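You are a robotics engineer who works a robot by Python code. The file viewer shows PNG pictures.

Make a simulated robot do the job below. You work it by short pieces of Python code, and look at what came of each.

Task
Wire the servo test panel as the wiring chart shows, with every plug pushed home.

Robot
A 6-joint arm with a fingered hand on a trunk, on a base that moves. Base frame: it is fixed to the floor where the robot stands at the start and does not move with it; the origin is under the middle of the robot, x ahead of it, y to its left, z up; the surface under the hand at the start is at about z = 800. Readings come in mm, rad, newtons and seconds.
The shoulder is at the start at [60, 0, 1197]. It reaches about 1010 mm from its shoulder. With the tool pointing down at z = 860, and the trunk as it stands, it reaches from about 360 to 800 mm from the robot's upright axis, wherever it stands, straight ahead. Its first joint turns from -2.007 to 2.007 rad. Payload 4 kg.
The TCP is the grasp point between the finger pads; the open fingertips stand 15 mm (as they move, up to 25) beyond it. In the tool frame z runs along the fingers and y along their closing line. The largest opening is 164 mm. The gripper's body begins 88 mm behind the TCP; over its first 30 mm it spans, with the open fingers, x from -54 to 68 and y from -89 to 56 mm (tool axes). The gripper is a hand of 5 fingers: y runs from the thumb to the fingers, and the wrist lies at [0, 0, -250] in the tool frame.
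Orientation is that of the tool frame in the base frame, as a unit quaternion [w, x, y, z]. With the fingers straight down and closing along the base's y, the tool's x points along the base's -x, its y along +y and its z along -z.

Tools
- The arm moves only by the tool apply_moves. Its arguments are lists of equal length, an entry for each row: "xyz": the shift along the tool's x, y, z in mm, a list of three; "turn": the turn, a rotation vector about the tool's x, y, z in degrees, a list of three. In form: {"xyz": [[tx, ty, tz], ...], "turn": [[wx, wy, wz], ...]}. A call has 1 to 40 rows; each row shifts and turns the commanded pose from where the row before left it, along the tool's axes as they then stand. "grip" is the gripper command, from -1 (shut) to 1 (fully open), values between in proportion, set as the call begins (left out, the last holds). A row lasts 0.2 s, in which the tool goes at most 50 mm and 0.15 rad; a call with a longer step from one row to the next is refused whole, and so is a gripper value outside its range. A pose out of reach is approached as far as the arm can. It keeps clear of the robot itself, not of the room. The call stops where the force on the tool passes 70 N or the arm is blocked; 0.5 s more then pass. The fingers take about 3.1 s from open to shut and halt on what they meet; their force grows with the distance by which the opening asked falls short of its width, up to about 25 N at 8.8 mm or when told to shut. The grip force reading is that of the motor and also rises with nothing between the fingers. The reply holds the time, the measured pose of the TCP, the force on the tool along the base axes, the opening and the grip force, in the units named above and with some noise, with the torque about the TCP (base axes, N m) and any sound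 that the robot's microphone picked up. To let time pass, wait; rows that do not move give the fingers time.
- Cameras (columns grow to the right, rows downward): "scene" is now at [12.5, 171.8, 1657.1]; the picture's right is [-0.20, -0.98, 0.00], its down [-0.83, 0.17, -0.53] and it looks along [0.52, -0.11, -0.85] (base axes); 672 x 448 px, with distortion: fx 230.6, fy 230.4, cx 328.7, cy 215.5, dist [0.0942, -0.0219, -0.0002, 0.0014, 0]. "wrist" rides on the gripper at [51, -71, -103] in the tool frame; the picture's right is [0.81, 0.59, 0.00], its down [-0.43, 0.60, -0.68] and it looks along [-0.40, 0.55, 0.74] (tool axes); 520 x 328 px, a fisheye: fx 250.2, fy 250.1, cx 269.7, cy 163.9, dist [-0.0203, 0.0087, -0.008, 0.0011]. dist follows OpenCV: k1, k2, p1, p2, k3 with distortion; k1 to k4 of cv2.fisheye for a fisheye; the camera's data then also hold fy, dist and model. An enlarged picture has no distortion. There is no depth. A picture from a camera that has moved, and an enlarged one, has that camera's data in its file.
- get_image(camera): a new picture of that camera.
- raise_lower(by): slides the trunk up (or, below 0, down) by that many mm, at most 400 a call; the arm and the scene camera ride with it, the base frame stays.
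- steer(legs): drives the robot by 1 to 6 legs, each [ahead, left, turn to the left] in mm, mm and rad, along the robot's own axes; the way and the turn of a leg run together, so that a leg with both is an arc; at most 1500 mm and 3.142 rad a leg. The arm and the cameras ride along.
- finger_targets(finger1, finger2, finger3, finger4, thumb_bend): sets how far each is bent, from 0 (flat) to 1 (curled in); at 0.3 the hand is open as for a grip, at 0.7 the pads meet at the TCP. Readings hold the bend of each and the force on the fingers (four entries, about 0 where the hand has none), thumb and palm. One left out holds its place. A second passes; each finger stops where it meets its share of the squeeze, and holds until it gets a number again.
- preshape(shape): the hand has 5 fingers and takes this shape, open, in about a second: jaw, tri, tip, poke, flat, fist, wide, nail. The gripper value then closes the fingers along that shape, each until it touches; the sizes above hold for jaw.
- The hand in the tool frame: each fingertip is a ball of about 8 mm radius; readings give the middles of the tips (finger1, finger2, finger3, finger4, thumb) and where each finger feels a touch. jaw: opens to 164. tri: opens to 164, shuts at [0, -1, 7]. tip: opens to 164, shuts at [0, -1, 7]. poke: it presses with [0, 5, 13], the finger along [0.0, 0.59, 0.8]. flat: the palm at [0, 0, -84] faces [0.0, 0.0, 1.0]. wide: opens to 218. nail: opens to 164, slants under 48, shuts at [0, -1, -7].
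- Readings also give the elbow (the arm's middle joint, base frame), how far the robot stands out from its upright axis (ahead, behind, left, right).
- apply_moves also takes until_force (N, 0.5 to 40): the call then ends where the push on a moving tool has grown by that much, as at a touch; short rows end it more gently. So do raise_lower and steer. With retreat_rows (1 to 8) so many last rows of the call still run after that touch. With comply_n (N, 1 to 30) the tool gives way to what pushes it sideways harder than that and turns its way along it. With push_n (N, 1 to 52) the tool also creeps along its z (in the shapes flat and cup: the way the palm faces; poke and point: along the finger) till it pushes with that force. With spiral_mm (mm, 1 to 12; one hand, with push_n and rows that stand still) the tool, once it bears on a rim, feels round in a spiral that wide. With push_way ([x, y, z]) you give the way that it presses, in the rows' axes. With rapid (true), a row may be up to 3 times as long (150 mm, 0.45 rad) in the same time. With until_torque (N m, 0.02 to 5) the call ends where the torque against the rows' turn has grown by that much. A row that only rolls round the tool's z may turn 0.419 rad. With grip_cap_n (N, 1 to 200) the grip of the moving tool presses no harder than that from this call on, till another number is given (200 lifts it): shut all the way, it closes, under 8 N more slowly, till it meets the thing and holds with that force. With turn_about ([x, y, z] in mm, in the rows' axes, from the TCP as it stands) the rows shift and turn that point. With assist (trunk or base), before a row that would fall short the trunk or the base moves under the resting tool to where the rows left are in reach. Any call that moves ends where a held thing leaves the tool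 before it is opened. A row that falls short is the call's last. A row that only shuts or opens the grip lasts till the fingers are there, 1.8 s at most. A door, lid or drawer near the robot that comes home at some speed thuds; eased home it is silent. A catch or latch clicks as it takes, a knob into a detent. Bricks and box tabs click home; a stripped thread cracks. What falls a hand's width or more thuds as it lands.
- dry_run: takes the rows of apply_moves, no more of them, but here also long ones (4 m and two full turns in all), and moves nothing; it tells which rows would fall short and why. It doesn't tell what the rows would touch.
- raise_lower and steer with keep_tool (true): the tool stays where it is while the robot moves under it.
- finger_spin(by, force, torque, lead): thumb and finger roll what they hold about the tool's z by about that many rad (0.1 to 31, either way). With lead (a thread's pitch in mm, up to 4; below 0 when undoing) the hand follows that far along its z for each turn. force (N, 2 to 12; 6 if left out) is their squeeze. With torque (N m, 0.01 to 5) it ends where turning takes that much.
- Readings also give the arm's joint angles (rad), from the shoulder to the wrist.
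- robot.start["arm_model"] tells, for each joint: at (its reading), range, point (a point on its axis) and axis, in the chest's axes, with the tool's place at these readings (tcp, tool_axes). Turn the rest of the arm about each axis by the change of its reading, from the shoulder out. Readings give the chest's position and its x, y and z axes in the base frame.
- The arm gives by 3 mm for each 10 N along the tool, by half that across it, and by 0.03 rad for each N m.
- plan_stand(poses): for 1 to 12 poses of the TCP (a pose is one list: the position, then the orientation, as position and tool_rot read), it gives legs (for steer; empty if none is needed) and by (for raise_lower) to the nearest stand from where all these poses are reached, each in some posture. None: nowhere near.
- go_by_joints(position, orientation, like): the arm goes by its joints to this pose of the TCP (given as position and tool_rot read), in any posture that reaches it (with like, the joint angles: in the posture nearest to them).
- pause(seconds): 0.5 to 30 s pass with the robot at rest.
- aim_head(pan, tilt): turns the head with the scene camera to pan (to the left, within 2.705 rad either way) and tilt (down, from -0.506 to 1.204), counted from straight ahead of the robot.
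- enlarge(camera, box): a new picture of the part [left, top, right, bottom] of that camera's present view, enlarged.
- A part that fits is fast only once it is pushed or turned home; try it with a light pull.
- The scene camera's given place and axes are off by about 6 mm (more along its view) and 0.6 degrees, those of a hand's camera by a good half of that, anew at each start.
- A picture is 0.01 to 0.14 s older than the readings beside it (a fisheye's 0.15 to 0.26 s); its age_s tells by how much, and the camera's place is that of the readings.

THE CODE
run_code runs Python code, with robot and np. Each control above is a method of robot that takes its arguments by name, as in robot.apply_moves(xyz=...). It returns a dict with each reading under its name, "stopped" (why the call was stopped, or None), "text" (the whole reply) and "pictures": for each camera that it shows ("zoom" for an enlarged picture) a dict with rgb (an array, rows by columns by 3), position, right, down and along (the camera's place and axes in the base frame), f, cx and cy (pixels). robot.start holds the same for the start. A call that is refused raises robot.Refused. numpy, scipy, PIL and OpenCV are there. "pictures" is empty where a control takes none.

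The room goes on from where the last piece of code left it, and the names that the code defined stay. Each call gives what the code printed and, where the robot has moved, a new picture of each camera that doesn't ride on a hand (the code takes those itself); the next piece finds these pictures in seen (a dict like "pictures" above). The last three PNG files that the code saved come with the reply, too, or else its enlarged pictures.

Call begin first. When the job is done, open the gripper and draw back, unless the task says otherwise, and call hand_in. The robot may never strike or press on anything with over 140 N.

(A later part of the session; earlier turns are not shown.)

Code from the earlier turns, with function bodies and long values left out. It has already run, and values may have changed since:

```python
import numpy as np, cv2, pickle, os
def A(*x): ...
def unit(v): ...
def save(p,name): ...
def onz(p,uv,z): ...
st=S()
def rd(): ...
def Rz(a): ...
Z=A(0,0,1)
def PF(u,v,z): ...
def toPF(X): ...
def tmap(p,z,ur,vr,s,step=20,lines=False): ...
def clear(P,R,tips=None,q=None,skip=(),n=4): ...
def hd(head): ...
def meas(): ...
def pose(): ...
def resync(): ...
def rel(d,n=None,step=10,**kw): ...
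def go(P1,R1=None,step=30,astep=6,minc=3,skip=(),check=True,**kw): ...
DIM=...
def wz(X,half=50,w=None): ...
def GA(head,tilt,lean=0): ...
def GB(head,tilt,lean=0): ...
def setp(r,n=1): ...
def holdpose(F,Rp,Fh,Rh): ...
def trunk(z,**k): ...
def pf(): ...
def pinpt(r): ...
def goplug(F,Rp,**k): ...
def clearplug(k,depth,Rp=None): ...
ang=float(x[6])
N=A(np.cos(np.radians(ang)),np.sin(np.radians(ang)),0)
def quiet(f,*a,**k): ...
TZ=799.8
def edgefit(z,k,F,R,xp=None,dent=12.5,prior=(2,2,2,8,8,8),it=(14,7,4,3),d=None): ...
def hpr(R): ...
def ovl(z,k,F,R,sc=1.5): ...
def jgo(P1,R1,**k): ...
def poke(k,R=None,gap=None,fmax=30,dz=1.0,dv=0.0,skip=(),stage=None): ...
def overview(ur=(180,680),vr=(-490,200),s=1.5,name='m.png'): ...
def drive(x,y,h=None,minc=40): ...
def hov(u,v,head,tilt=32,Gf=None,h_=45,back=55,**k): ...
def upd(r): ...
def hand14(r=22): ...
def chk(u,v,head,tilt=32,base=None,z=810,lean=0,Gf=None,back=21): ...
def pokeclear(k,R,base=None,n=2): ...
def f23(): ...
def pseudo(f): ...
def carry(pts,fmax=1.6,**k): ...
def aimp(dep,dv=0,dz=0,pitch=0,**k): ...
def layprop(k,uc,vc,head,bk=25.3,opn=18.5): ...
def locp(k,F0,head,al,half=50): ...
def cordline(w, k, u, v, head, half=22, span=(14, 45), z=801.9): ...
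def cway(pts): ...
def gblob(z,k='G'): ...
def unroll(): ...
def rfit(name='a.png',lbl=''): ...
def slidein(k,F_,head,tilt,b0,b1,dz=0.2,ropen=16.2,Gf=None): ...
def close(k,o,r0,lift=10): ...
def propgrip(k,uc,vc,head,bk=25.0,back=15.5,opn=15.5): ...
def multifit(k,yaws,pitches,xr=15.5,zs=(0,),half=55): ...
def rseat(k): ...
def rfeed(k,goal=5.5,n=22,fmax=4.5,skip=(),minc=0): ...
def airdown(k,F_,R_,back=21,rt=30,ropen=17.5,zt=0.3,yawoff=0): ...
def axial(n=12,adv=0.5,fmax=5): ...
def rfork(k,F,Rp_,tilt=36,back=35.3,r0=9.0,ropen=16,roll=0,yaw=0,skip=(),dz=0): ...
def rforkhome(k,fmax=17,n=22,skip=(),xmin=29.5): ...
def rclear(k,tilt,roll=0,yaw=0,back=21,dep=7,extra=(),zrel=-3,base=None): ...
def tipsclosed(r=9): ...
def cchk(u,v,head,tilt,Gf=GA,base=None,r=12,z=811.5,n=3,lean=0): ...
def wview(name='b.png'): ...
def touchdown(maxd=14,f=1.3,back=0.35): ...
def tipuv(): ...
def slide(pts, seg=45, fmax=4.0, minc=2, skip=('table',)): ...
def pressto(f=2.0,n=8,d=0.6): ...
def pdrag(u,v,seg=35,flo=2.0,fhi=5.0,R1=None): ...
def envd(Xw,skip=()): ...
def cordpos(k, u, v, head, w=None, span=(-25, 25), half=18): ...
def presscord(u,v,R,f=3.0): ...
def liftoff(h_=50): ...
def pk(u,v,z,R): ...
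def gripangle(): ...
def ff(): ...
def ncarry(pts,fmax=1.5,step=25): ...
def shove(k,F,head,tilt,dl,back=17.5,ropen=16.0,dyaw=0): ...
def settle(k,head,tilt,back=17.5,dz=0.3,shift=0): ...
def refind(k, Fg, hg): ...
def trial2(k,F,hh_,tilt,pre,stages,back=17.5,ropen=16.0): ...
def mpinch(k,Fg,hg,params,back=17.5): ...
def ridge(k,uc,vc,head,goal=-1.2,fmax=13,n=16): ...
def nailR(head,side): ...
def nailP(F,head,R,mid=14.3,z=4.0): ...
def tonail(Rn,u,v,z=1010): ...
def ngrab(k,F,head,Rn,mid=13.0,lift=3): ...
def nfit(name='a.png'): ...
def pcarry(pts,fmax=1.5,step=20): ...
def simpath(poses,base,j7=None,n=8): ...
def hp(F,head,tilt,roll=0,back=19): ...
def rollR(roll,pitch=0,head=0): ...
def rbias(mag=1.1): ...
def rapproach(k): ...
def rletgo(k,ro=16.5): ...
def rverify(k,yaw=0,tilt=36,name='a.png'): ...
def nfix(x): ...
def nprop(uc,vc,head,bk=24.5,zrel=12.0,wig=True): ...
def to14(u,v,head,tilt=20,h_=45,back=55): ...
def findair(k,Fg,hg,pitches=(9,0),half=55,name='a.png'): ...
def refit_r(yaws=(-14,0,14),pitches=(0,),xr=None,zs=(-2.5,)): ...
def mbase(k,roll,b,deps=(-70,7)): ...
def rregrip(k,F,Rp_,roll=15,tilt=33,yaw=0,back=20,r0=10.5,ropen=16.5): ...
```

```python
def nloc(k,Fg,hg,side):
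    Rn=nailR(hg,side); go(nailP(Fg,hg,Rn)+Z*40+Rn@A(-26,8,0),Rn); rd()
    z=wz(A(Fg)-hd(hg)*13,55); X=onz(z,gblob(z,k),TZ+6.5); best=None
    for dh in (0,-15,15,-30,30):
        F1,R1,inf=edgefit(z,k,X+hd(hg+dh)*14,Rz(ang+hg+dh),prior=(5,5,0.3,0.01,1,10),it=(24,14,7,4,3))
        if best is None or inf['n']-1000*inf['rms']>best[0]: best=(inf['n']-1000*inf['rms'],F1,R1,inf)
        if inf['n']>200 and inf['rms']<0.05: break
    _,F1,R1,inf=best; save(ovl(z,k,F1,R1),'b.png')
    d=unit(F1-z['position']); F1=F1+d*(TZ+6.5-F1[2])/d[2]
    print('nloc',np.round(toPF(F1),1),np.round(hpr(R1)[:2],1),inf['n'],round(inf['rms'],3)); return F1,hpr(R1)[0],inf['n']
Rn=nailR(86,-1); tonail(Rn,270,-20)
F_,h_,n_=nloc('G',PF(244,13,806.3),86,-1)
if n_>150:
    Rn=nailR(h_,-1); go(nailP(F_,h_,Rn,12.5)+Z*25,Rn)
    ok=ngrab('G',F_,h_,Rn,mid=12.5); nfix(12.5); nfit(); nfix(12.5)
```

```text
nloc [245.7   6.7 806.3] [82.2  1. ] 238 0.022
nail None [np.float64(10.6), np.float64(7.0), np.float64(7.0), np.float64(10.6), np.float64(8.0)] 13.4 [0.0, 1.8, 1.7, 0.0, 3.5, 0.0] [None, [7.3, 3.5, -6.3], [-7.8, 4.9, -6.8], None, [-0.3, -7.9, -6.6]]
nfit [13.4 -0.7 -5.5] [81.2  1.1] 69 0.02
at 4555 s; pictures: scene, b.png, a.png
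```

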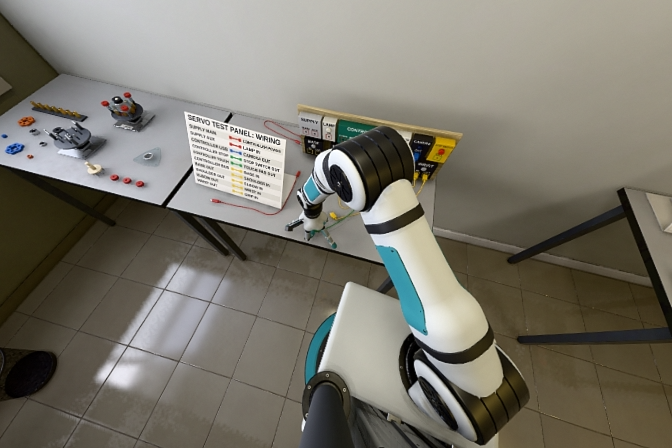

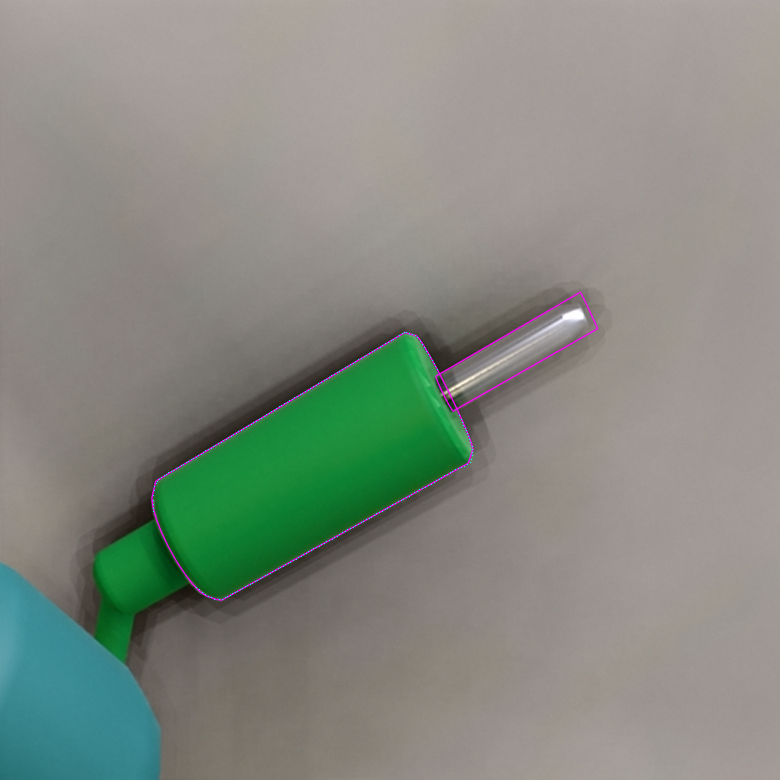

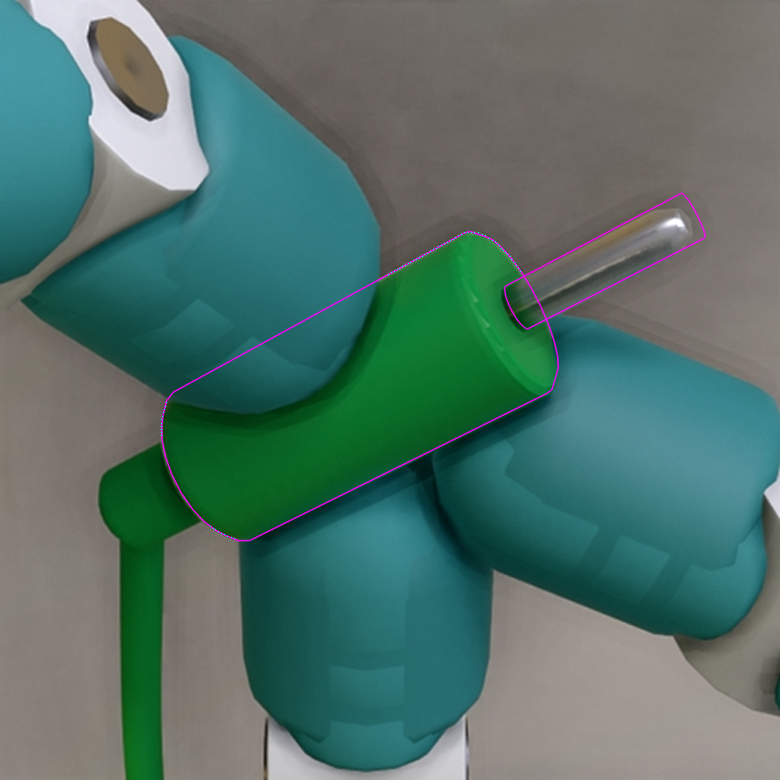

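```python
nfix(13.6)
ok=pcarry([(250,-50,870,125),(255,-180,900,185),(320,-320,890,228),(375,-365,860,245)],step=15)
z=wz(PF(415,-338,802),90); c=cordpos('Y',415,-337,-22,z,span=(-10,30),half=14); wview(); save(tmap(z,802,(360,470),(-400,-280),7,10,True),'a.png')
```

```text
(250, -50, 870, 125)  [-0.1  0.3  0.2] [1.9, 2.0, 4.0] [0.5 0.1]
(255, -180, 900, 185)  [-0.4  0.5 -0.3] [1.8, 2.1, 4.0] [ 0.4 -1.2]
(320, -320, 890, 228)  [-0.  -0.3 -0.2] [2.1, 1.7, 3.8] [ 0.4 -2.3]
(375, -365, 860, 245)  [ 0.3 -0.3 -0.1] [1.9, 1.4, 3.4] [ 0.5 -2.7]
cord [ 416.3 -333.7] -17.4 27
at 4566 s; pictures: scene, b.png, a.png
```

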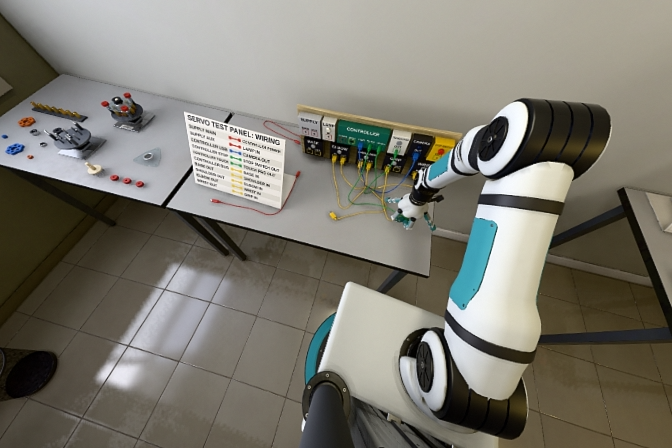

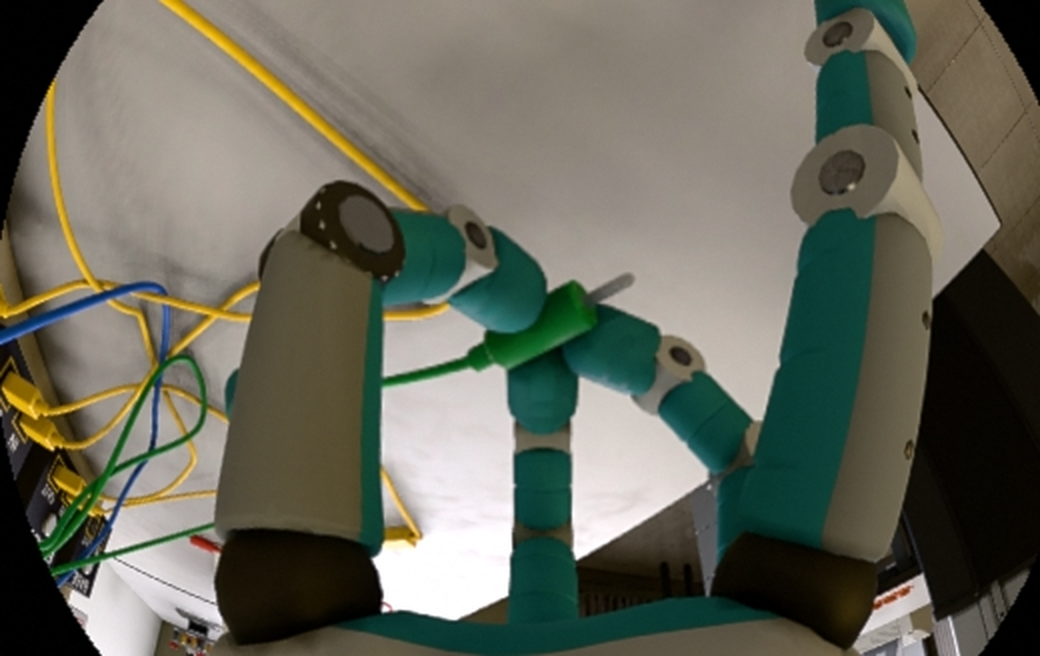

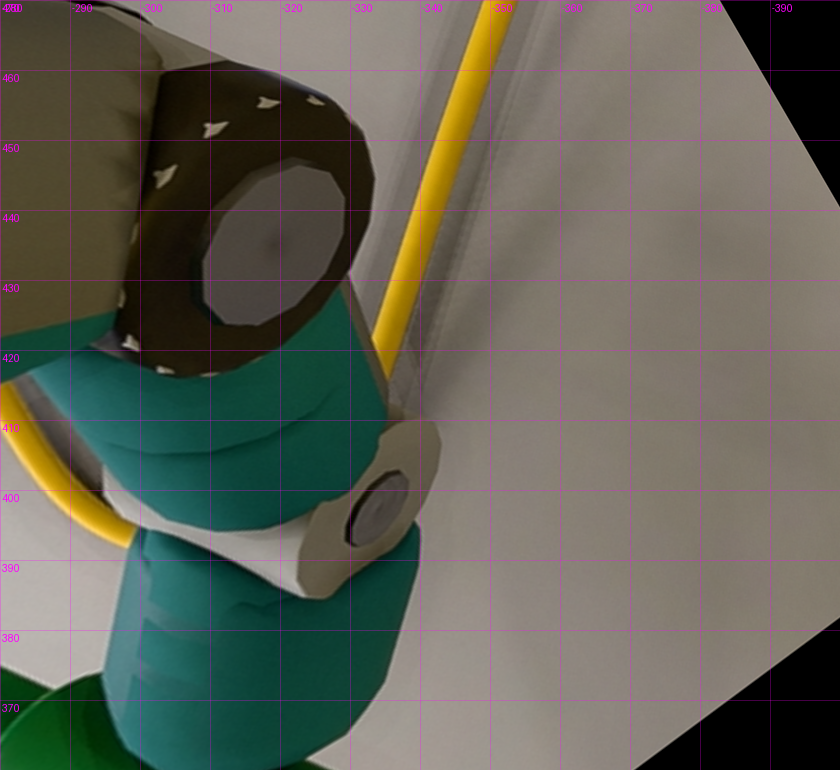

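```python
F0=nprop(413,-332.7,-114,bk=24)
P0,R0=pose(); go(A(P0[0],P0[1],980)+PF(-60,0,0),R0); hand14(17); drive(-130,-600)
hov(403,-355,-114,tilt=20,h_=45,back=55)
F1,R1=findair('G',PF(403,-355,806),-114); print(st.r['joint angles'])
```

```text
None [ 403.2 -354.6  812.2] [-1.17, -0.94, 4.1] [0.4, 1.9, 1.7, 0.1, 3.4, 0.1]
drive None [-133.4, -602.6, 0.017]
air [ 406.6 -358.   804.3] [-103.9    5.7] 224 0.033
[-0.635, 1.258, 0.0, 0.93, -0.202, 1.248, -0.504]
at 4597 s; pictures: scene, a.png
```

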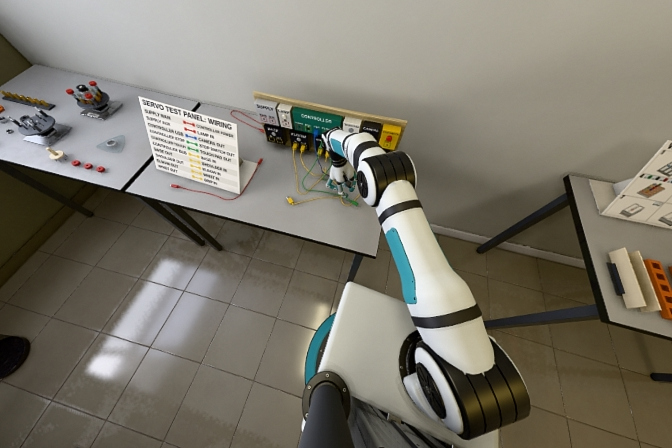

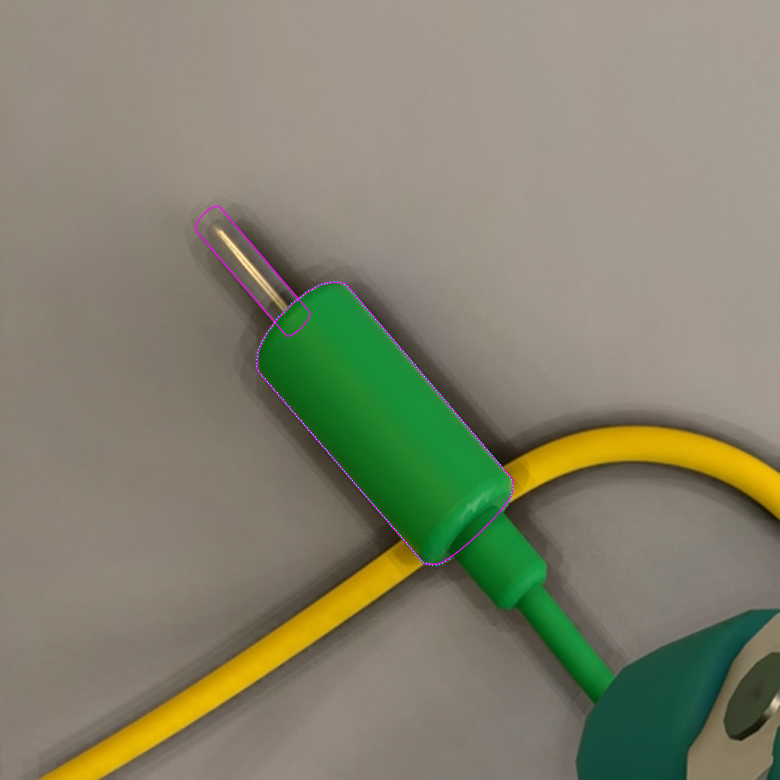

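```python
for t in (26,31,36):
  for ro in (-20,0,20):
    print(t,ro,rclear('SS',t,roll=ro,back=17,zrel=-1,dep=8,base=(-130,-680,1110)))
```

```text
26 -20 (0.37, [(-3.4, 'stop', 'f5l0'), (6.5, 'upper', 'f5l0'), (11.1, 'plugCAM', 'f4l0')])
26 0 (0.38, [(-5.9, 'stop', 'f5l0'), (6.5, 'upper', 'f5l0'), (21.2, 'cam', 'f4l0')])
26 20 (-0.02, [(-1.8, 'stop', 'f5l0'), (6.5, 'upper', 'f5l0'), (33.9, 'lower', 'f1l2')])
31 -20 (0.49, [(-0.1, 'stop', 'f5l0'), (10.8, 'upper', 'f5l0'), (11.2, 'plugCAM', 'f4l0')])
31 0 (0.48, [(-1.6, 'stop', 'f5l0'), (10.8, 'upper', 'f5l0'), (23.5, 'cam', 'f4l0')])
31 20 (-0.01, [(1.0, 'stop', 'f5l0'), (10.8, 'upper', 'f5l0'), (33.9, 'lower', 'f1l2')])
36 -20 (0.59, [(3.7, 'stop', 'f5l0'), (11.7, 'plugCAM', 'f4l0'), (14.6, 'upper', 'f1l2')])
36 0 (0.63, [(2.7, 'stop', 'f5l0'), (14.6, 'upper', 'f1l2'), (25.9, 'cam', 'f4l0')])
36 20 (0.01, [(4.6, 'stop', 'f5l0'), (14.6, 'upper', 'f1l2'), (33.9, 'lower', 'f1l2')])
at 4597 s; pictures: none, as the robot has not moved
```

```python
for zc in (1300,1380): print(zc,chk(406.6,-358,-104,34,base=(-133,-602,zc),back=17.5)[:2])
trunk(1340,keep_tool=True)
F1,R1=findair('G',F1,-104,pitches=(6,))
o=airdown('G',F1,R1,back=18,rt=40,ropen=16.3,zt=-1.6)
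```

```text
1300 (-0.04, array([-0.68,  1.71,  0.  ,  0.45, -0.38,  1.46, -0.6 ]))
1380 (-9, None)
trunk None [-130.2, -598.2, 1338.8]
air [ 406.8 -358.   803.9] [-104.     5.7] 223 0.034
Traceback (most recent call last):
  File "code459", line 4, in <module>
    o=airdown('G',F1,R1,back=18,rt=40,ropen=16.3,zt=-1.6)
  File "code328", line 5, in airdown
    go(Pg+Z*24,Rg); quiet(go,Pg+Z*5,Rg,step=4,check=False,until_force=2.5); rd()
    ~~^^^^^^^^^^^^
Exception: path bad {'q': array([-0.68,  1.79,  0.  ,  0.34, -0.39,  1.48, -0.61]), 'margin': -0.07, 'err': 0.0, 'dq': 0.12, 'clear': (18.1, 'table', 'f2l1')}
at 4601 s; pictures: scene, a.png
```

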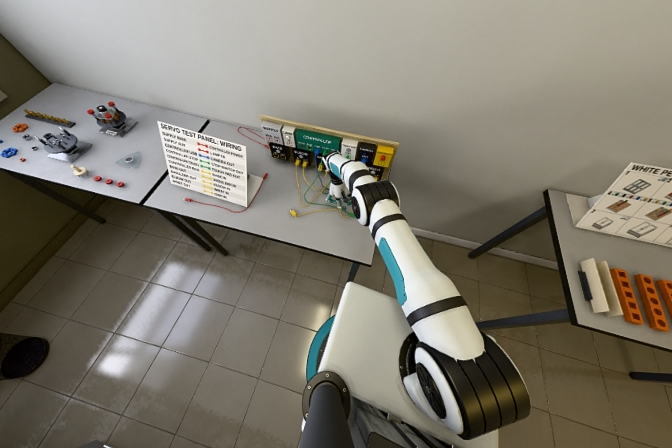

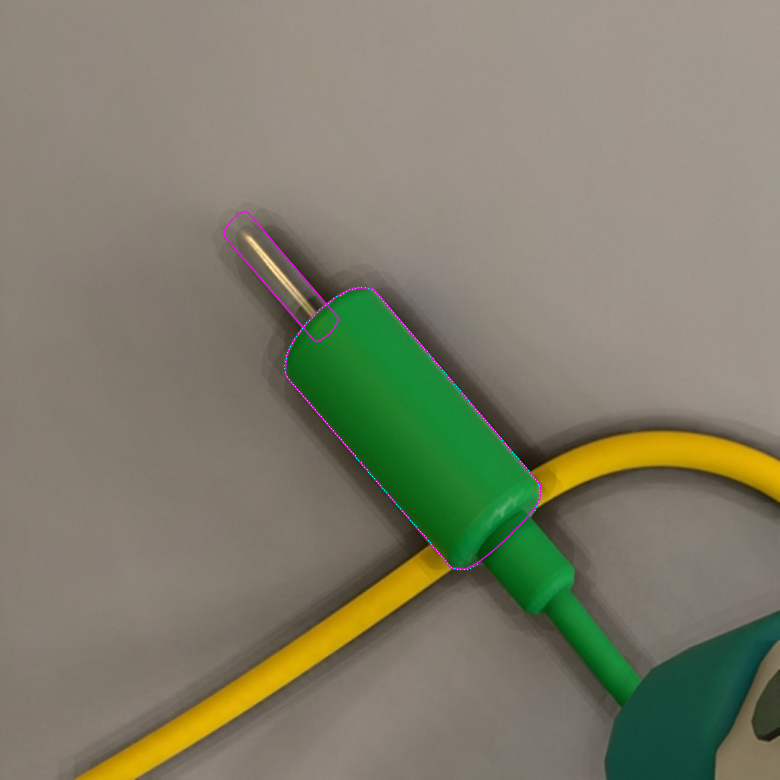

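```python
import types
names=[n for n,v in globals().items() if isinstance(v,types.FunctionType)]
for f_ in (airdown,findair,close,hov,chk,rclear,mbase,rapproach,rfeed,rletgo,rregrip,poke,pokeclear,rverify,clearplug,rollR,gripangle):
    try: print(pseudo(f_))
    except Exception as e: print(f_.__name__,'ERR',e)
    print('-----')
```

```text
[] 2 [] ' ' ('end',) ()4
  relsure Z lift * 3 ('step',) ()2 rd ()0 rd ()0 rfit ()0 min pf ()0 ()1 0.8 > ret 
-----
  Gf copy to_bool JT GA head, tilt ()2 =>R PF u, v TZ 10 + h_ + ()3 hd head ()1 back * - R pinpt 15 ()1 @ - =>P pose ()0 unpack_s =>P0, R0
  np .linalg .norm|self P, P0 - ()1 120 bool(>) JF jgo P Z max 40 min 120 P0 2 [] P 2 [] - ()2 ()2 * + R tup2 map0 k dict_mer ()1
  jgo P, R tup2 map0 k dict_mer ()1 rd ()0 ret None
-----
  base JNN A st .r 'chest position' [] ()1 J A base ()1 =>ch
  Gf copy to_bool JT GA head, tilt lean ()3 =>R PF u, v z ()3 hd head ()1 back * - R pinpt 15 ()1 @ - =>P solve P, R ch ('chest',) ()3 unpack_s =>m, q
  round m 2 ()2 q, q JN clearb P, R q, ch ()4 tup3 ret  None tup3 ret 
-----
  swap push_exc copy pop_exce reraise
  extra get_iter e swap lis0 swap get_iter for_iter =>e, e PLUGGED contains JT J e list_app J end_for =>added =>e PLUGGED .update|self added ()1 swap =>e reraise
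  rv N roll * ()1 =>Rr SOCK k [] N dep DIM KIND k [] [] 'Lm' [] - * + =>F, Rr GA yaw, tilt ()2 @ =>R
  F N back * - Rr Z @ zrel * - =>G, G R A 0 -4 6.5 ()3 @ - =>P
  base JNN A st .r 'chest position' [] ()1 J A base ()1 =>ch
  solve P, R ch ('chest',) ()3 unpack_s =>m =>q
  round m 2 ()2 clearb P, R q ch TIPS14 3 ('n',) ()6 tup2
  PLUGGED .difference_update|self added ()1 ret  PLUGGED .difference_update|self added ()1 reraise
-----
  lis0 =>o
  deps get_iter for_iter =>d end_for
  holdpose SOCK k [] N d DIM st .k [] 'Lm' [] - * + rollR roll ()1 st .Fh st .Rh ()4 unpack_s =>P, R ik P, R A st .r 'joint angles' [] ()1 A b ()1 ('chest',) ()4 unpack_s =>q, e =>m, o .append|self round m 2 ()2 round e 1 ()2 np .round|self q 4 None binary_s 1 ()2 tup3 ()1 J
  o ret 
-----
  aimp -27 10 ('step',) ()2 rd ()0 sight k ()1 rfit None ()1
  rbias ()0 unpack_s =>dv, dz aimp -11 dv, dz 6 0 ('step', 'minc') ()5 rd ()0 sight k ()1 rfit None ()1
  aimp -3 dv, dz 4 0 ('step', 'minc') ()5 rd ()0 rseat k ()1 unpack_s =>gap, t =>e, f
  np .hypot|self t 1 [] dv - t 2 [] dz - ()2 0.4 bool(>) JF aimp -3 dv, dz 4 0 ('step', 'minc') ()5 rd ()0 rseat k ()1 unpack_s =>gap, t =>e, f
  print 'bias' round dv 2 ()2 round dz 2 ()2 'gap %.1f' gap % np .round|self t 1 ()2 np .round|self e None 2 binary_s 1 ()2 np .round|self f 1 ()2 pf ()0 ()8
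  save ovl st .z st .k lis2 plugpose ()0 list_ext ()6 ()0 'a.png' ()2 ret None
-----
  rseat k ()1 unpack_s =>gap, t =>e, f st .rel 0 [] st .rel 2 [] =>z0, x0 e .copy|self ()0 =>e0 'steps' =>out lis0 =>log DIM st .k [] 'Lm' [] =>Lm
  range n ()1 get_iter for_iter =>i end_for
  st .rel 0 [] Lm + 0.5 max t 0 [] 0 ()2 * - =>lev
  t 0 [] -0.9 bool(<) JF min 1.5 -0.3 t 0 [] - 0.6 + ()2 J t 0 [] 2.8 bool(<) JF 0.7 J f 0 [] -2 bool(>) JF 1.4 J 1.0 =>adv
  t 0 [] -0.5 bool(<) JF np .zeros|self 3 ()1 J L np .clip|self np .radians|self e 0 [] e0 0 [] t 0 [] 3 < * - ()1 lev * 0.6 * 0.12 f 1 [] * + -0.7 0.7 ()3 * Z np .clip|self np .radians|self e 1 [] e0 1 [] t 0 [] 3 < * - ()1 neg lev * 0.6 * 0.1 f 2 [] * + -0.7 0.7 ()3 * + =>corr
  quiet rel N adv * corr + 2 0 ('n', 'filt') ()4 rd ()0
  rseat k ()1 unpack_s =>gap, t =>e, f clear pose ()0 'skip' skip map1 ()1 0 [] =>c
  log .append|self 'gap %.1f tip%s hp%s rel%s n%d F%s %s %s' gap np .round|self t 1 ()2 np .round|self e None 2 binary_s 1 ()2 np .round|self st .rel 1 ()2 st .inf 'n' [] np .round|self f 1 ()2 pf ()0 c 0 [] 3 bool(<) JF c J '' tup8 % ()1
  gap, goal bool(<) JF 'in' =>out J
  t 0 [] 1.5 bool(<) JF f 0 [] -1.6 bool(<) JF 'rim' =>out J
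  st .rel 0 [] x0 2.5 - bool(<) JT min pf ()0 ()1 1.0 bool(<) JT st .rel 2 [] z0 1.5 - bool(<) JT st .inf 'n' [] 45 bool(<) JF 'slip' =>out J
  c 0 [] minc bool(<) JF 'near' =>out J
  f 0 [] fmax neg bool(<) JT J 'force' =>out J
  print '\n' .join|self log ()1 ()1 print out ()1 save ovl st .z st .k lis2 plugpose ()0 list_ext ()6 ()0 'a.png' ()2 out ret 
-----
  toPF st .r 'mean force' [] ()1 =>f relsure N max f 0 [] 0.3 * -1.5 ()2 * 2 0 ('n', 'filt') ()3
  setp ro ()1 rd ()0 print 'open' pf ()0 ()2
  relsure N neg 26 * Z 8 * + 4 ('step',) ()2 rd ()0 resync ()0 quiet sight k ()2
  sockpose k st .gap ()2 unpack_s =>F_, Rp_ =>im save im 'a.png' ()2 float st .T F_ - N @ ()1 st =>gap F_, Rp_ tup2 ret 
-----
  KIND k [] =>kind rv N roll * ()1 GA yaw, tilt ()2 @ =>R, F Rp_ None None sli2 0 tup2 [] back * - =>G
  setp ropen ()1 G, R pinpt 13.0 ()1 @ - =>P
  go P N 9 * - Z 7 * + R 5 3 0 ('step', 'astep', 'minc') ()5 rd ()0 resync ()0
  wz F, Rp_ None None sli2 0 tup2 [] 13 * - 55 ()2 =>z edgefit z, kind F, Rp_ (2, 2, 2, 0.01, 4, 4) ('prior',) ()5 unpack_s =>F, Rp_ =>inf hpr Rp_ ()1 =>e Rz ang e 0 [] + ()1 Ry e 1 [] ()1 @ =>Rp_
  unit F, z 'position' [] - ()1 =>d F, Rp_ None None sli2 0 tup2 [] back * - d 0.8 * - =>G, G R pinpt 13.0 ()1 @ - =>P
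  go P, R 3 0 ('step', 'minc') ()4 rd ()0 print 'fit' np .round|self toPF F st .T - ()1 1 ()2 np .round|self e None 2 binary_s 1 ()2 inf 'n' [] pf ()0 ()5
  setp r0 ()1 rd ()0 pose ()0 unpack_s =>P, R kind st =>k R .T Rp_ @ st =>Rh R .T F, P - @ st =>Fh
  rseat k ()1 unpack_s =>gap =>t =>e =>f print 'gap %.1f' gap % np .round|self t 1 ()2 np .round|self e None 2 binary_s 1 ()2 np .round|self st .rel 1 ()2 st .inf 'n' [] np .round|self f 1 ()2 pf ()0 gripangle ()0 ()8
  save ovl st .z st .k lis2 plugpose ()0 list_ext ()6 ()0 'a.png' ()2 ret None
-----
  KIND k [] =>kind, gap JNN st .gap J gap =>gap DIM kind [] 'L' [] =>Lb, R JNN GB 0 48 ()2 J R =>R
  SOCK k [] .copy|self ()0 =>T, T N gap, Lb + 7 + * - Z dz * + L dv * + R POKE @ - =>Pc PLUGGED .discard|self k ()1
  stage JNN Pc N 45 * - Z 45 * + J stage =>Ps
  rel N neg 15 * Z 35 * + 12 ('step',) ()2 jgo Ps, R ()2 shape 'poke' ()1 rd ()0
  go Pc N 24 * - Z 7 * + R 12 skip ('step', 'skip') ()4 rd ()0 None st =>sk sight k ()1 =>d
  d JN Pc PF d ()0 + =>Pc
  False st =>snd go Pc N 14 * - R 3 skip ('step', 'skip') ()4 pose ()0 0 [] =>P0
  clear Pc N gap 1 + * + R, skip ('skip',) ()3 0 [] =>c
  c 0 [] 1 bool(<) JF Exception 'poke not clear ' c format_s str2 ()1 raise_va
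  lis0 =>log
  range 24 ()1 get_iter for_iter =>i end_for
  quiet rel N 2 * 3 0 ('n', 'filt') ()4 force ()0 =>f meas ()0 unpack_s =>P =>Rm toPF P Rm A st .r 'fingertips' [] 4 [] ()1 @ + st .T - ()1 =>th log .append|self th 0 [] '.0f' format_w ':' f 0 [] neg '.0f' format_w str3 ()1
  st .snd to_bool JT f 0 [] fmax neg bool(<) JT abs f 1 [] ()1 6 bool(>) JT abs f 2 [] ()1 7 bool(>) JT th 0 [] Lb neg 2.5 - bool(>) JT J J
  st .snd =>ok
  ok to_bool JF quiet rel N 1.0 * 2 0 ('n', 'filt') ()4 force ()0 =>f
  print 'poke' ' ' .join|self log ()1 'end' th f ok to_bool JF 'SNAP' J 'NO SNAP' ()6
  quiet rel N neg 14 * 2.5 0 ('step', 'filt') ()4 quiet rel N neg 25 * Z 12 * + 6 0 ('step', 'filt') ()4 resync ()0 rel N neg 15 * Z 35 * + 12 ('step',) ()2
  ok to_bool JF PLUGGED .add|self k ()1
  ok ret 
-----
  base JNN A st .r 'chest position' [] ()1 J A base ()1 =>ch SOCK k [] N DIM KIND k [] [] 'L' [] 6 + * - Z 1 * + R POKE @ - =>P solve P, R ch ('chest',) ()3 unpack_s =>m, q
  round m 2 ()2 clearb P, R q, ch PT 'plug' k + tup1 n ()7 q JNN None tup3 ret  np .round|self q 2 ()2 tup3 ret 
-----
  GA yaw, tilt ()2 =>R SOCK k [] N 75 * - Z 25 * + R pinpt 15 ()1 @ - =>P
  jgo P, R ()2 rd ()0 resync ()0 None st =>sk sight k ()1
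  sockpose k 0.0 ()2 unpack_s =>F_, Rp_ =>im save im, name ()2 float st .T F_ - N @ ()1 ret 
-----
  Rp JNN Rz ang ()1 J Rp =>Rp
  holdpose SOCK k [] N depth DIM st .k [] 'Lm' [] - * + Rp st .Fh st .Rh ()4 unpack_s =>P, R ik P, R st .r 'joint angles' [] ()3 unpack_s =>q, e =>m round m 2 ()2 round e 1 ()2 clear P, R None q ()4 tup3 ret 
-----
  Rz ang head + ()1 Ry pitch ()1 @ Rx roll ()1 @ ret 
-----
  st .r .get|self 'touch' ()1 =>t pose ()0 unpack_s =>P, R lis0 =>out
  t to_bool JT ret None
  (0, 3) get_iter for_iter =>i end_for
  t, i [] JN isinstance t, i [] str ()2 to_bool JF out .append|self None ()1 J
  R A t, i [] ()1 A st .r 'fingertips' [] i [] ()1 - @ =>d, out .append|self round float np .degrees|self np .arcsin|self d 2 [] np .linalg .norm|self d ()1 / ()1 ()1 ()1 0 ()2 ()1 J
  out ret 
-----
at 4601 s; pictures: none, as the robot has not moved
```

```python
for f_ in (airdown,findair,close,GA,GB,drive,trunk,hand14,setp,carry,goplug,holdpose):
    try: print(pseudo(f_))
    except Exception as e: print(f_.__name__,'ERR',e)
    print('-----')
print(toPF(F1),hpr(R1), st.r['chest position'], st.r['joint angles'])
for b in ([-70,-598,1339],[-70,-500,1339],[-70,-400,1339],[-70,-300,1339],[-70,-200,1339],[0,-400,1339],[0,-300,1339],[-70,-400,1200],[-70,-300,1200],[-70,-200,1200]):
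    print(b,[ (chk(406.8,-358,-104,tilt=t,base=b,z=809)[0]) for t in (28,31,34)])
```

```text
hpr R_ ()1 =>e GA e 0 [] yawoff + rt, e 1 [] - ()2 =>Rg, F_ R_ None None sli2 0 tup2 [] back * - =>G
  setp ropen ()1 G, Rg pinpt 13.0 ()1 @ - =>Pg
  go Pg Z 24 * + Rg ()2 quiet go Pg Z 5 * + Rg 4 False 2.5 ('step', 'check', 'until_force') ()6 rd ()0
  range 2 ()1 get_iter for_iter =>it end_for
  wz F_, R_ None None sli2 0 tup2 [] 14 * - 55 ()2 =>z edgefit z, k F_, R_ (3, 3, 3, 0.01, 5, 5) ('prior',) ()5 unpack_s =>F1, R1 =>inf pose ()0 unpack_s =>P =>R
  R1 .T F1 P R pinpt 13.0 ()1 @ + - @ =>d print 'pre' np .round|self d 1 ()2 np .round|self hpr R1 ()1 None 2 binary_s 1 ()2 inf 'n' [] pf ()0 ()5
  inf 'n' [] 80 bool(<) JT np .linalg .norm|self F1, F_ - ()1 7 bool(>) JF save ovl z, k F1, R1 ()4 'a.png' ()2 ret None
  F1, R1 =>R_, F_
  quiet rel R1 A d 0 [] back - d 1 [] 0.4 - d 2 [] zt - ()3 @ 1.0 1.5 ('step', 'until_force') ()4 =>r rd ()0 J
  wz F_, R_ None None sli2 0 tup2 [] 14 * - 55 ()2 =>z edgefit z, k F_, R_ (3, 3, 3, 0.01, 5, 5) ('prior',) ()5 unpack_s =>F1, R1 =>inf pose ()0 unpack_s =>P =>R
  print 'at' np .round|self R1 .T F1 P R pinpt 13.0 ()1 @ + - @ 1 ()2 np .round|self hpr R1 ()1 None 2 binary_s 1 ()2 inf 'n' [] pf ()0 st .r 'mean force' [] ()6 save ovl z, k F1, R1 ()4 'a.png' ()2 F1, R1 tup2 ret 
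-----
  wz A Fg ()1 hd hg ()1 13 * - half ()2 =>z onz z gblob z, k ()2 TZ 8 + ()3 =>X None =>best
  (0, -15, 15, -35, 35) get_iter for_iter =>dh end_for
  pitches get_iter for_iter =>pt end_for
  Rz ang hg + dh + ()1 Ry pt ()1 @ =>Rp edgefit z, k X, Rp None None sli2 0 tup2 [] 14 * + Rp (5, 5, 3, 0.01, 10, 10) (24, 14, 7, 4, 3) ('prior', 'it') ()6 unpack_s =>F1, R1 =>inf
  inf 'n' [] 1000 inf 'rms' [] * - =>sc
  best JN sc, best 0 [] bool(>) JT J sc, F1 R1, inf tup4 =>best J
  best 3 [] 'n' [] 200 bool(>) JT J best 3 [] 'rms' [] 0.04 bool(<) JT J J
  best unpack_s =>_ =>F1, R1 =>inf hpr R1 ()1 =>e Rz ang e 0 [] + ()1 Ry e 1 [] ()1 @ =>R1 save ovl z, k F1, R1 ()4 name ()2
  print 'air' np .round|self toPF F1 ()1 1 ()2 np .round|self e None 2 binary_s 1 ()2 inf 'n' [] round inf 'rms' [] 3 ()2 ()5 F1, R1 tup2 ret 
-----
  setp r0 ()1 pose ()0 unpack_s =>P, R k st =>k R .T o 1 [] @ st =>Rh R .T o 0 [] P - @ st =>Fh print 'closed' pf ()0 st .r 'ft_force' [] 2 [] ' ' ('end',) ()4
  relsure Z lift * 3 ('step',) ()2 rd ()0 rd ()0 rfit ()0 min pf ()0 ()1 0.8 > ret 
-----
  Rz ang head + ()1 Rx lean ()1 @ Ry tilt neg ()1 @ RD @ Rz -90 ()1 @ ret 
-----
  Rz ang head + ()1 Rx lean ()1 @ Ry tilt neg ()1 @ RD @ Rz 90 ()1 @ ret 
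-----
  st .r 'robot x, y, heading' [] unpack_s =>X =>Y =>H pose ()0 unpack_s =>P =>R min P R X Y x y tup6 <fn> set_func np .linspace|self 0 1 15 ()3 get_iter ()0 ()1 =>c
  c 0 [] minc bool(<) JF Exception 'drive not clear ' c format_s str2 ()1 raise_va
  _drive x y h ()3 ret 
-----
  upd robot .raise_lower () 'by' float z st .r 'chest position' [] 2 [] - ()1 map1 k dict_mer ()1 ()1 =>r rd ()0 resync ()0 print 'trunk' r 'stopped' [] r 'chest position' [] ()3 r ret 
-----
  st .r 'shape' [] 'poke' bool(!=) JF shape 'poke' ()1 rd ()0
  setf 45 45 ('f1', 'f4') ()2 setf 45 45 ('f1', 'f4') ()2 ft 1.0 ('thumb_bend',) ()1 ft 1.0 ('thumb_bend',) ()1 setp 30 ()1 setp r ()1
  st .r 'bend' [] =>b, b 4 [] 0.95 bool(>) JF abs b 1 [] 0.75 - ()1 0.03 bool(<) JF abs b 2 [] 0.75 - ()1 0.03 bool(<) JT  b ()0 raise_va ret None
-----
  range n ()1 get_iter for_iter =>i setf r, r ('f1', 'f4') ()2 J end_for ret None
-----
  pts get_iter for_iter =>p end_for
  runway pway p lis1 ()1 tup1 12 4 ('step', 'astep') con2 k dict_mer ()1 rd ()0
  toPF st .r 'mean force' [] ()1 =>f print p 'F' np .round|self f 1 ()2 pf ()0 ()4
  np .linalg .norm|self f ()1 fmax bool(>) JT min pf ()0 ()1 1.5 bool(<) JT J ret False
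  ret True
-----
  holdpose F, Rp st .Fh st .Rh ()4 unpack_s =>P, R go P, R tup2 map0 k dict_mer ()1 ret 
-----
  Rp, Rh .T @ =>R A F ()1 R, Fh @ - R tup2 ret 
-----
[ 406.76 -357.99  803.94] [-103.98    5.73    0.  ] [-130.2, -598.2, 1338.8] [-0.635, 1.541, 0.0, 0.677, -0.204, 1.218, -0.497]
[-70, -598, 1339] [0.33, 0.25, 0.16]
[-70, -500, 1339] [0.53, 0.46, 0.39]
[-70, -400, 1339] [0.67, 0.61, 0.55]
[-70, -300, 1339] [0.78, 0.72, 0.66]
[-70, -200, 1339] [0.84, 0.79, 0.73]
[0, -400, 1339] [0.79, 0.72, 0.66]
[0, -300, 1339] [0.72, 0.75, 0.76]
[-70, -400, 1200] [0.58, 0.52, 0.47]
[-70, -300, 1200] [0.68, 0.63, 0.58]
[-70, -200, 1200] [0.66, 0.67, 0.66]
at 4601 s; pictures: none, as the robot has not moved
```

```python
print([chk(406.8,-358,-104,tilt=t,base=[-130,-400,1339],z=809) for t in (34,)])
rel(Z*60,step=15); rd()
r=robot.steer(legs=[[0,200,0]],keep_tool=True); upd(r); rd(); resync()
print(r['stopped'],st.r['robot x, y, heading'],st.r['joint angles'],toPF(pose()[0]))
```

```text
[(0.44, array([-0.42,  1.43,  0.  ,  1.18, -0.6 ,  0.97, -0.54]), [(-2.8, 'table', 'f2l1'), (100.2, 'plugTOUCH', 'wrist'), (106.0, 'plugSTOP', 'wrist')])]
None [-139.8, -400.8, 0.021] [-0.367, 1.108, 0.0, 1.401, -0.34, 0.888, -0.616] [ 428.79 -294.14  919.92]
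at 4608 s; pictures: scene
```

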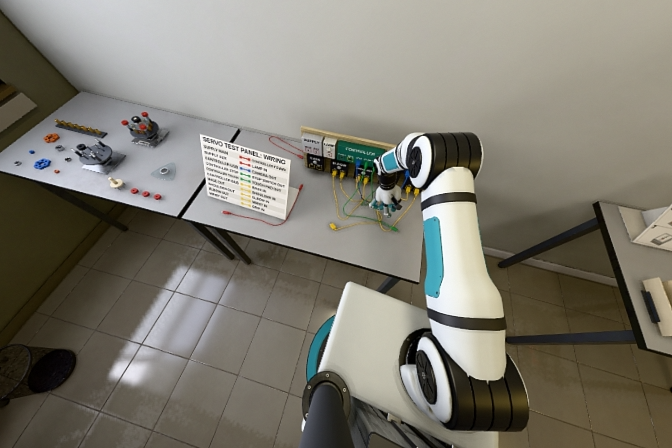

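```python
hov(406.8,-358,-104,tilt=30,h_=45,back=55)
F1,R1=findair('G',PF(406.8,-358,804),-104,pitches=(6,0))
print(clear(*pose()))
```

```text
air [ 406.4 -358.8  803.8] [-104.     5.9] 215 0.031
[(46.3, 'table', 'f4l2'), (104.2, 'plugGI', 'f3l0'), (112.7, 'plugTP', 'palm'), (120.1, 'plugTOUCH', 'wrist')]
at 4610 s; pictures: scene, a.png
```

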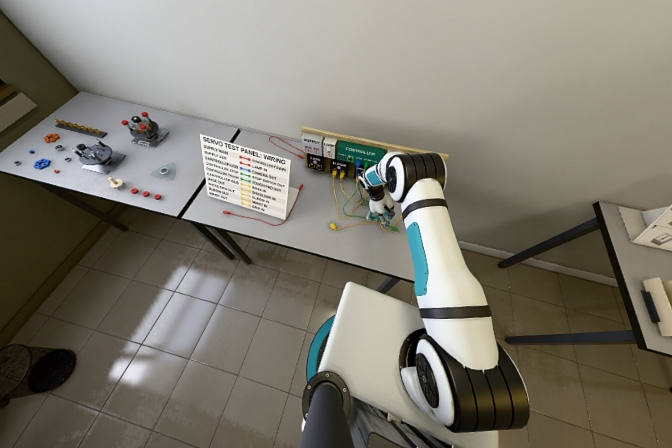

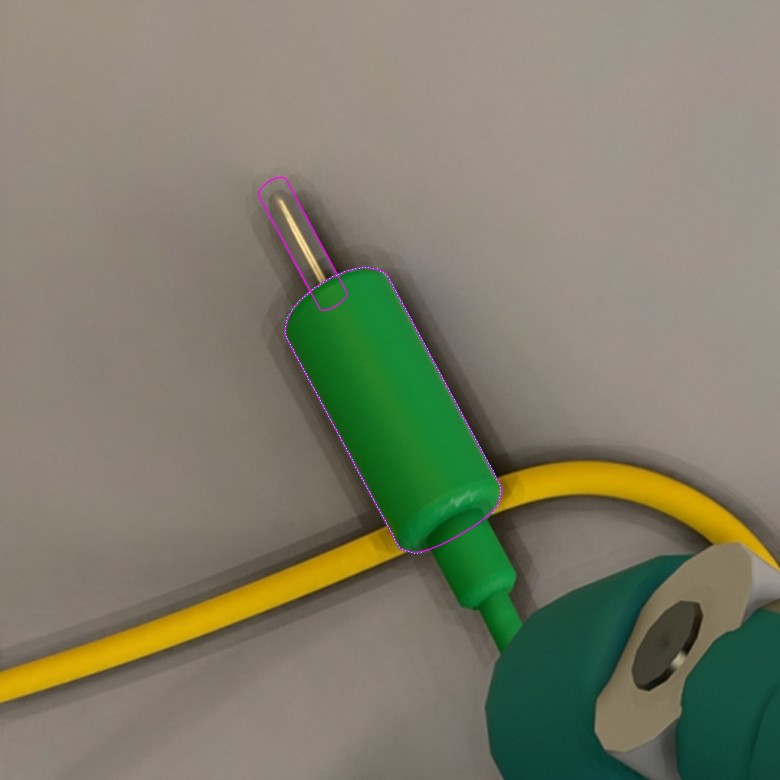

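```python
for tilt in (36,38,40):
  for back in (17,18,19):
    for roll in (0,):
        m,c=rclear('SS',tilt,roll,0,back,dep=6,base=[-130,-650,1110])
        print(tilt,back,roll,m,c[:3])
print(pokeclear('SS',GB(0,48),base=[-130,-650,1110]))
print(pokeclear('SS',GB(0,56),base=[-130,-650,1110]))
print(DIM['G'])
```

```text
36 17 0 0.59 [(5.0, 'stop', 'f5l0'), (16.6, 'upper', 'f1l2'), (27.4, 'cam', 'f4l0')]
36 18 0 0.59 [(6.0, 'stop', 'f5l0'), (17.6, 'upper', 'f1l2'), (28.2, 'cam', 'f4l0')]
36 19 0 0.59 [(7.0, 'stop', 'f5l0'), (18.6, 'upper', 'f1l2'), (28.9, 'cam', 'f4l0')]
38 17 0 0.67 [(6.7, 'stop', 'f5l0'), (16.6, 'upper', 'f1l2'), (28.4, 'cam', 'f4l0')]
38 18 0 0.67 [(7.7, 'stop', 'f5l0'), (17.6, 'upper', 'f1l2'), (29.2, 'cam', 'f4l0')]
38 19 0 0.68 [(8.7, 'stop', 'f5l0'), (18.6, 'upper', 'f1l2'), (30.0, 'cam', 'f4l0')]
40 17 0 0.77 [(8.4, 'stop', 'f5l0'), (16.6, 'upper', 'f1l2'), (29.4, 'cam', 'f4l0')]
40 18 0 0.77 [(9.3, 'stop', 'f5l0'), (17.6, 'upper', 'f1l2'), (30.2, 'cam', 'f4l0')]
40 19 0 0.77 [(10.3, 'stop', 'f5l0'), (18.6, 'upper', 'f1l2'), (31.0, 'cam', 'f4l0')]
(0.96, [(12.8, 'stop', 'f2l1'), (18.0, 'upper', 'f2l1')], array([-0.47,  0.65,  0.  ,  1.6 , -1.28,  0.3 ,  1.54]))
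(0.8, [(17.6, 'stop', 'f2l1'), (24.5, 'upper', 'f2l1')], array([-0.49,  0.65,  0.  ,  1.69, -1.94,  0.36,  2.2 ]))
{'L': 28.23, 'W': 13.07, 'H': 13.07, 'Lm': 14.1, 'Wm': 3.5, 'Hm': 3.5, 'round': True}
at 4610 s; pictures: none, as the robot has not moved
```

```python
o=airdown('G',F1,R1,back=18,rt=38,ropen=16.5,zt=0.3)
print(o is not None, clear(*pose())[:2])
```

```text
pre [17.8 -0.2 -3.9] [-103.6    7.7] 214 (0.0, 0.0)
pre [18.3 -0.1 -1.1] [-103.5    7.9] 206 (0.0, 0.0)
at [17.6  0.  -1.2] [-103.8    7.4] 197 (0.1, 0.2) [-0.02, -0.31, 0.18]
True [(-0.7, 'table', 'f2l1'), (105.0, 'plugTOUCH', 'wrist')]
at 4617 s; pictures: scene, a.png
```

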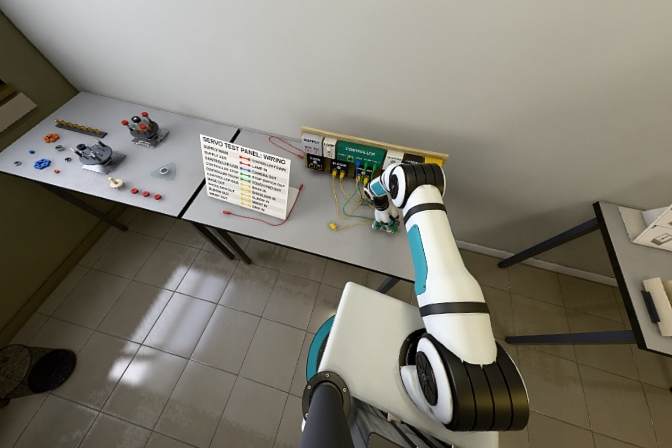

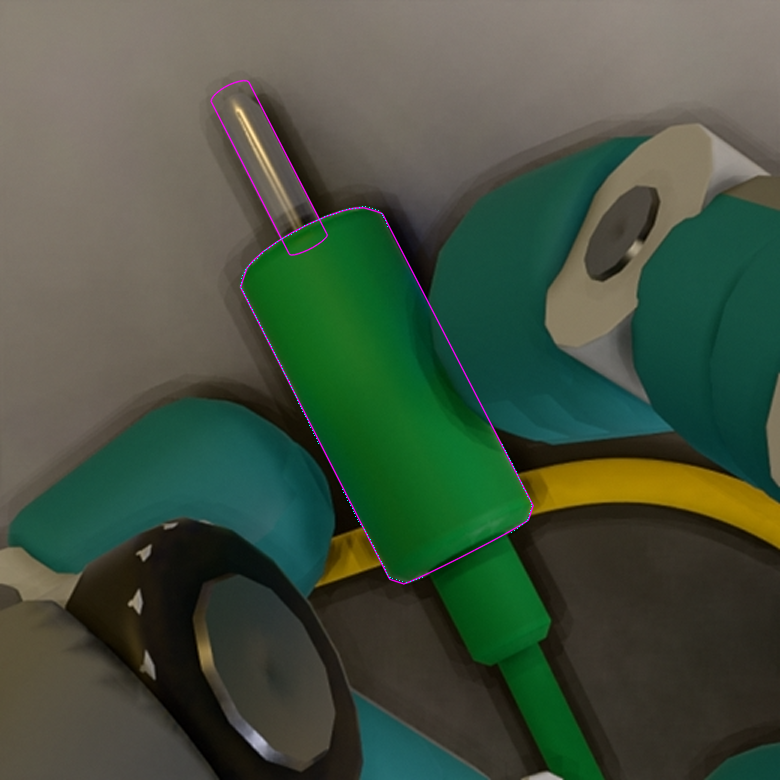

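```python
F_,R_=o
r=quiet(rel,-Z*1.3,step=0.7,until_force=1.5); rd()
z=wz(F_-R_[:,0]*14,55); Fa,Ra,inf=edgefit(z,'G',F_,R_,prior=(3,3,3,0.01,5,5)); P,R=pose()
print(np.round(Ra.T@(Fa-(P+R@pinpt(13.0))),1),np.round(hpr(Ra)[:2],1),inf['n'],pf(),st.r['mean force'],r['stopped'] if r else None)
o=(Fa,Ra)
```

```text
[18.5 -0.  -1.2] [-103.7    7.6] 189 (1.8, 0.1) [-0.29, -0.36, 1.52] stopped in row 2: the force on the tool changed by as much as was asked; the commanded pose now lies on the row's line, as far along as the tool got
at 4619 s; pictures: scene, 9937_zoom.png
```

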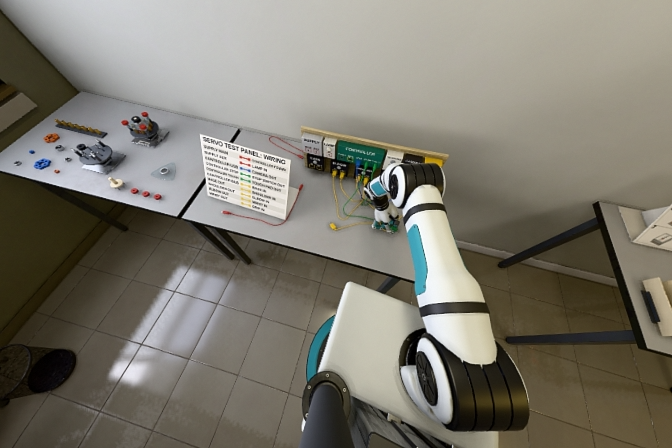

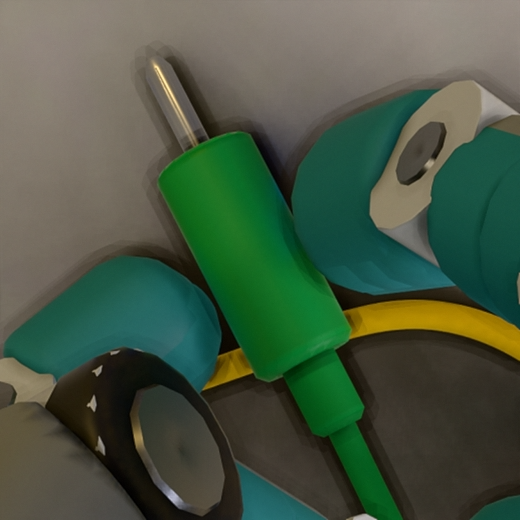

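```python
P,R=meas()
print(toPF(P+R@pinpt(13.0)), [np.round(toPF(P+R@A(t)),1) for t in st.r['fingertips']], toPF(Fa), toPF(Fa-Ra[:,0]*18), st.r['touch'])
print(pseudo(pinpt)); print(pseudo(rfit))
```

```text
[ 411.59 -340.62  809.7 ] [array([ 397.7, -338.2,  810.3]), array([ 406.7, -294.7,  828.7]), array([ 437.2, -302.6,  828.7]), array([ 425.4, -345.8,  810.1]), array([ 424.2, -289. ,  832.5])] [ 407.31 -358.55  805.61] [ 411.53 -341.22  807.99] [[15.3, 0.1, 15.5], None, None, None, None]
  A 0 -0.309 r * 7 ()3 ret 
  pose ()0 unpack_s =>P, R unroll ()0 P, R st .Fh @ + =>F0, R st .Rh @ =>R0 wz F0, R0 None None sli2 0 tup2 [] 8 * - 55 ()2 =>z, z st =>z
  edgefit z st .k F0, R0 (4, 4, 4, 0.01, 12, 12) ('prior',) ()5 unpack_s =>F_, R_ =>inf, inf st =>inf
  inf 'n' [] 45 bool(>=) JF inf 'rms' [] 0.08 bool(<) JF np .linalg .norm|self F_, F0 - ()1 8 bool(<) JF R .T F_, P - @ st =>Fh R .T R_ @ st =>Rh unroll ()0 R st .Rh @ =>R_ J
  print 'BAD FIT' inf 'n' [] ()2 F0, R0 =>R_, F_
  st .r 'fingertips' [] =>tp, P R A tp 0 [] ()1 A tp 3 [] ()1 + @ 2 / + =>pin, R_ .T F_, pin - @ st =>rel
  print lbl 'plug' np .round|self toPF F_ ()1 1 ()2 np .round|self hpr R_ ()1 None 2 binary_s 1 ()2 'rel' np .round|self st .rel 1 ()2 'n' inf 'n' [] pf ()0 'x' tp 0 [] 0 [] tp 3 [] 0 [] ()12
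  name to_bool JF save ovl z st .k F_, R_ ()4 name ()2
  F_, R_ tup2 ret
at 4619 s; pictures: none, as the robot has not moved
```

```python
print(toPF(P+R@A(st.r['touch'][0])))
quiet(rel,Z*0.3,n=2,filt=0); rd(); print(pf(),st.r['mean force'])
ok=close('G',o,10.2,lift=10); print(ok,gripangle())
```

```text
[ 396.51 -337.92  800.29]
(0.7, 0.1) [0.08, 0.69, 1.01]
closed (7.4, 8.8) 6.9  plug [ 407.5 -359.   815. ] [-102.7    5.9] rel [17.7  0.3 -2.5] n 150 (7.3, 7.2) x 11.8 -11.2
True [-1.0, -9.0]
at 4623 s; pictures: scene, a.png
```

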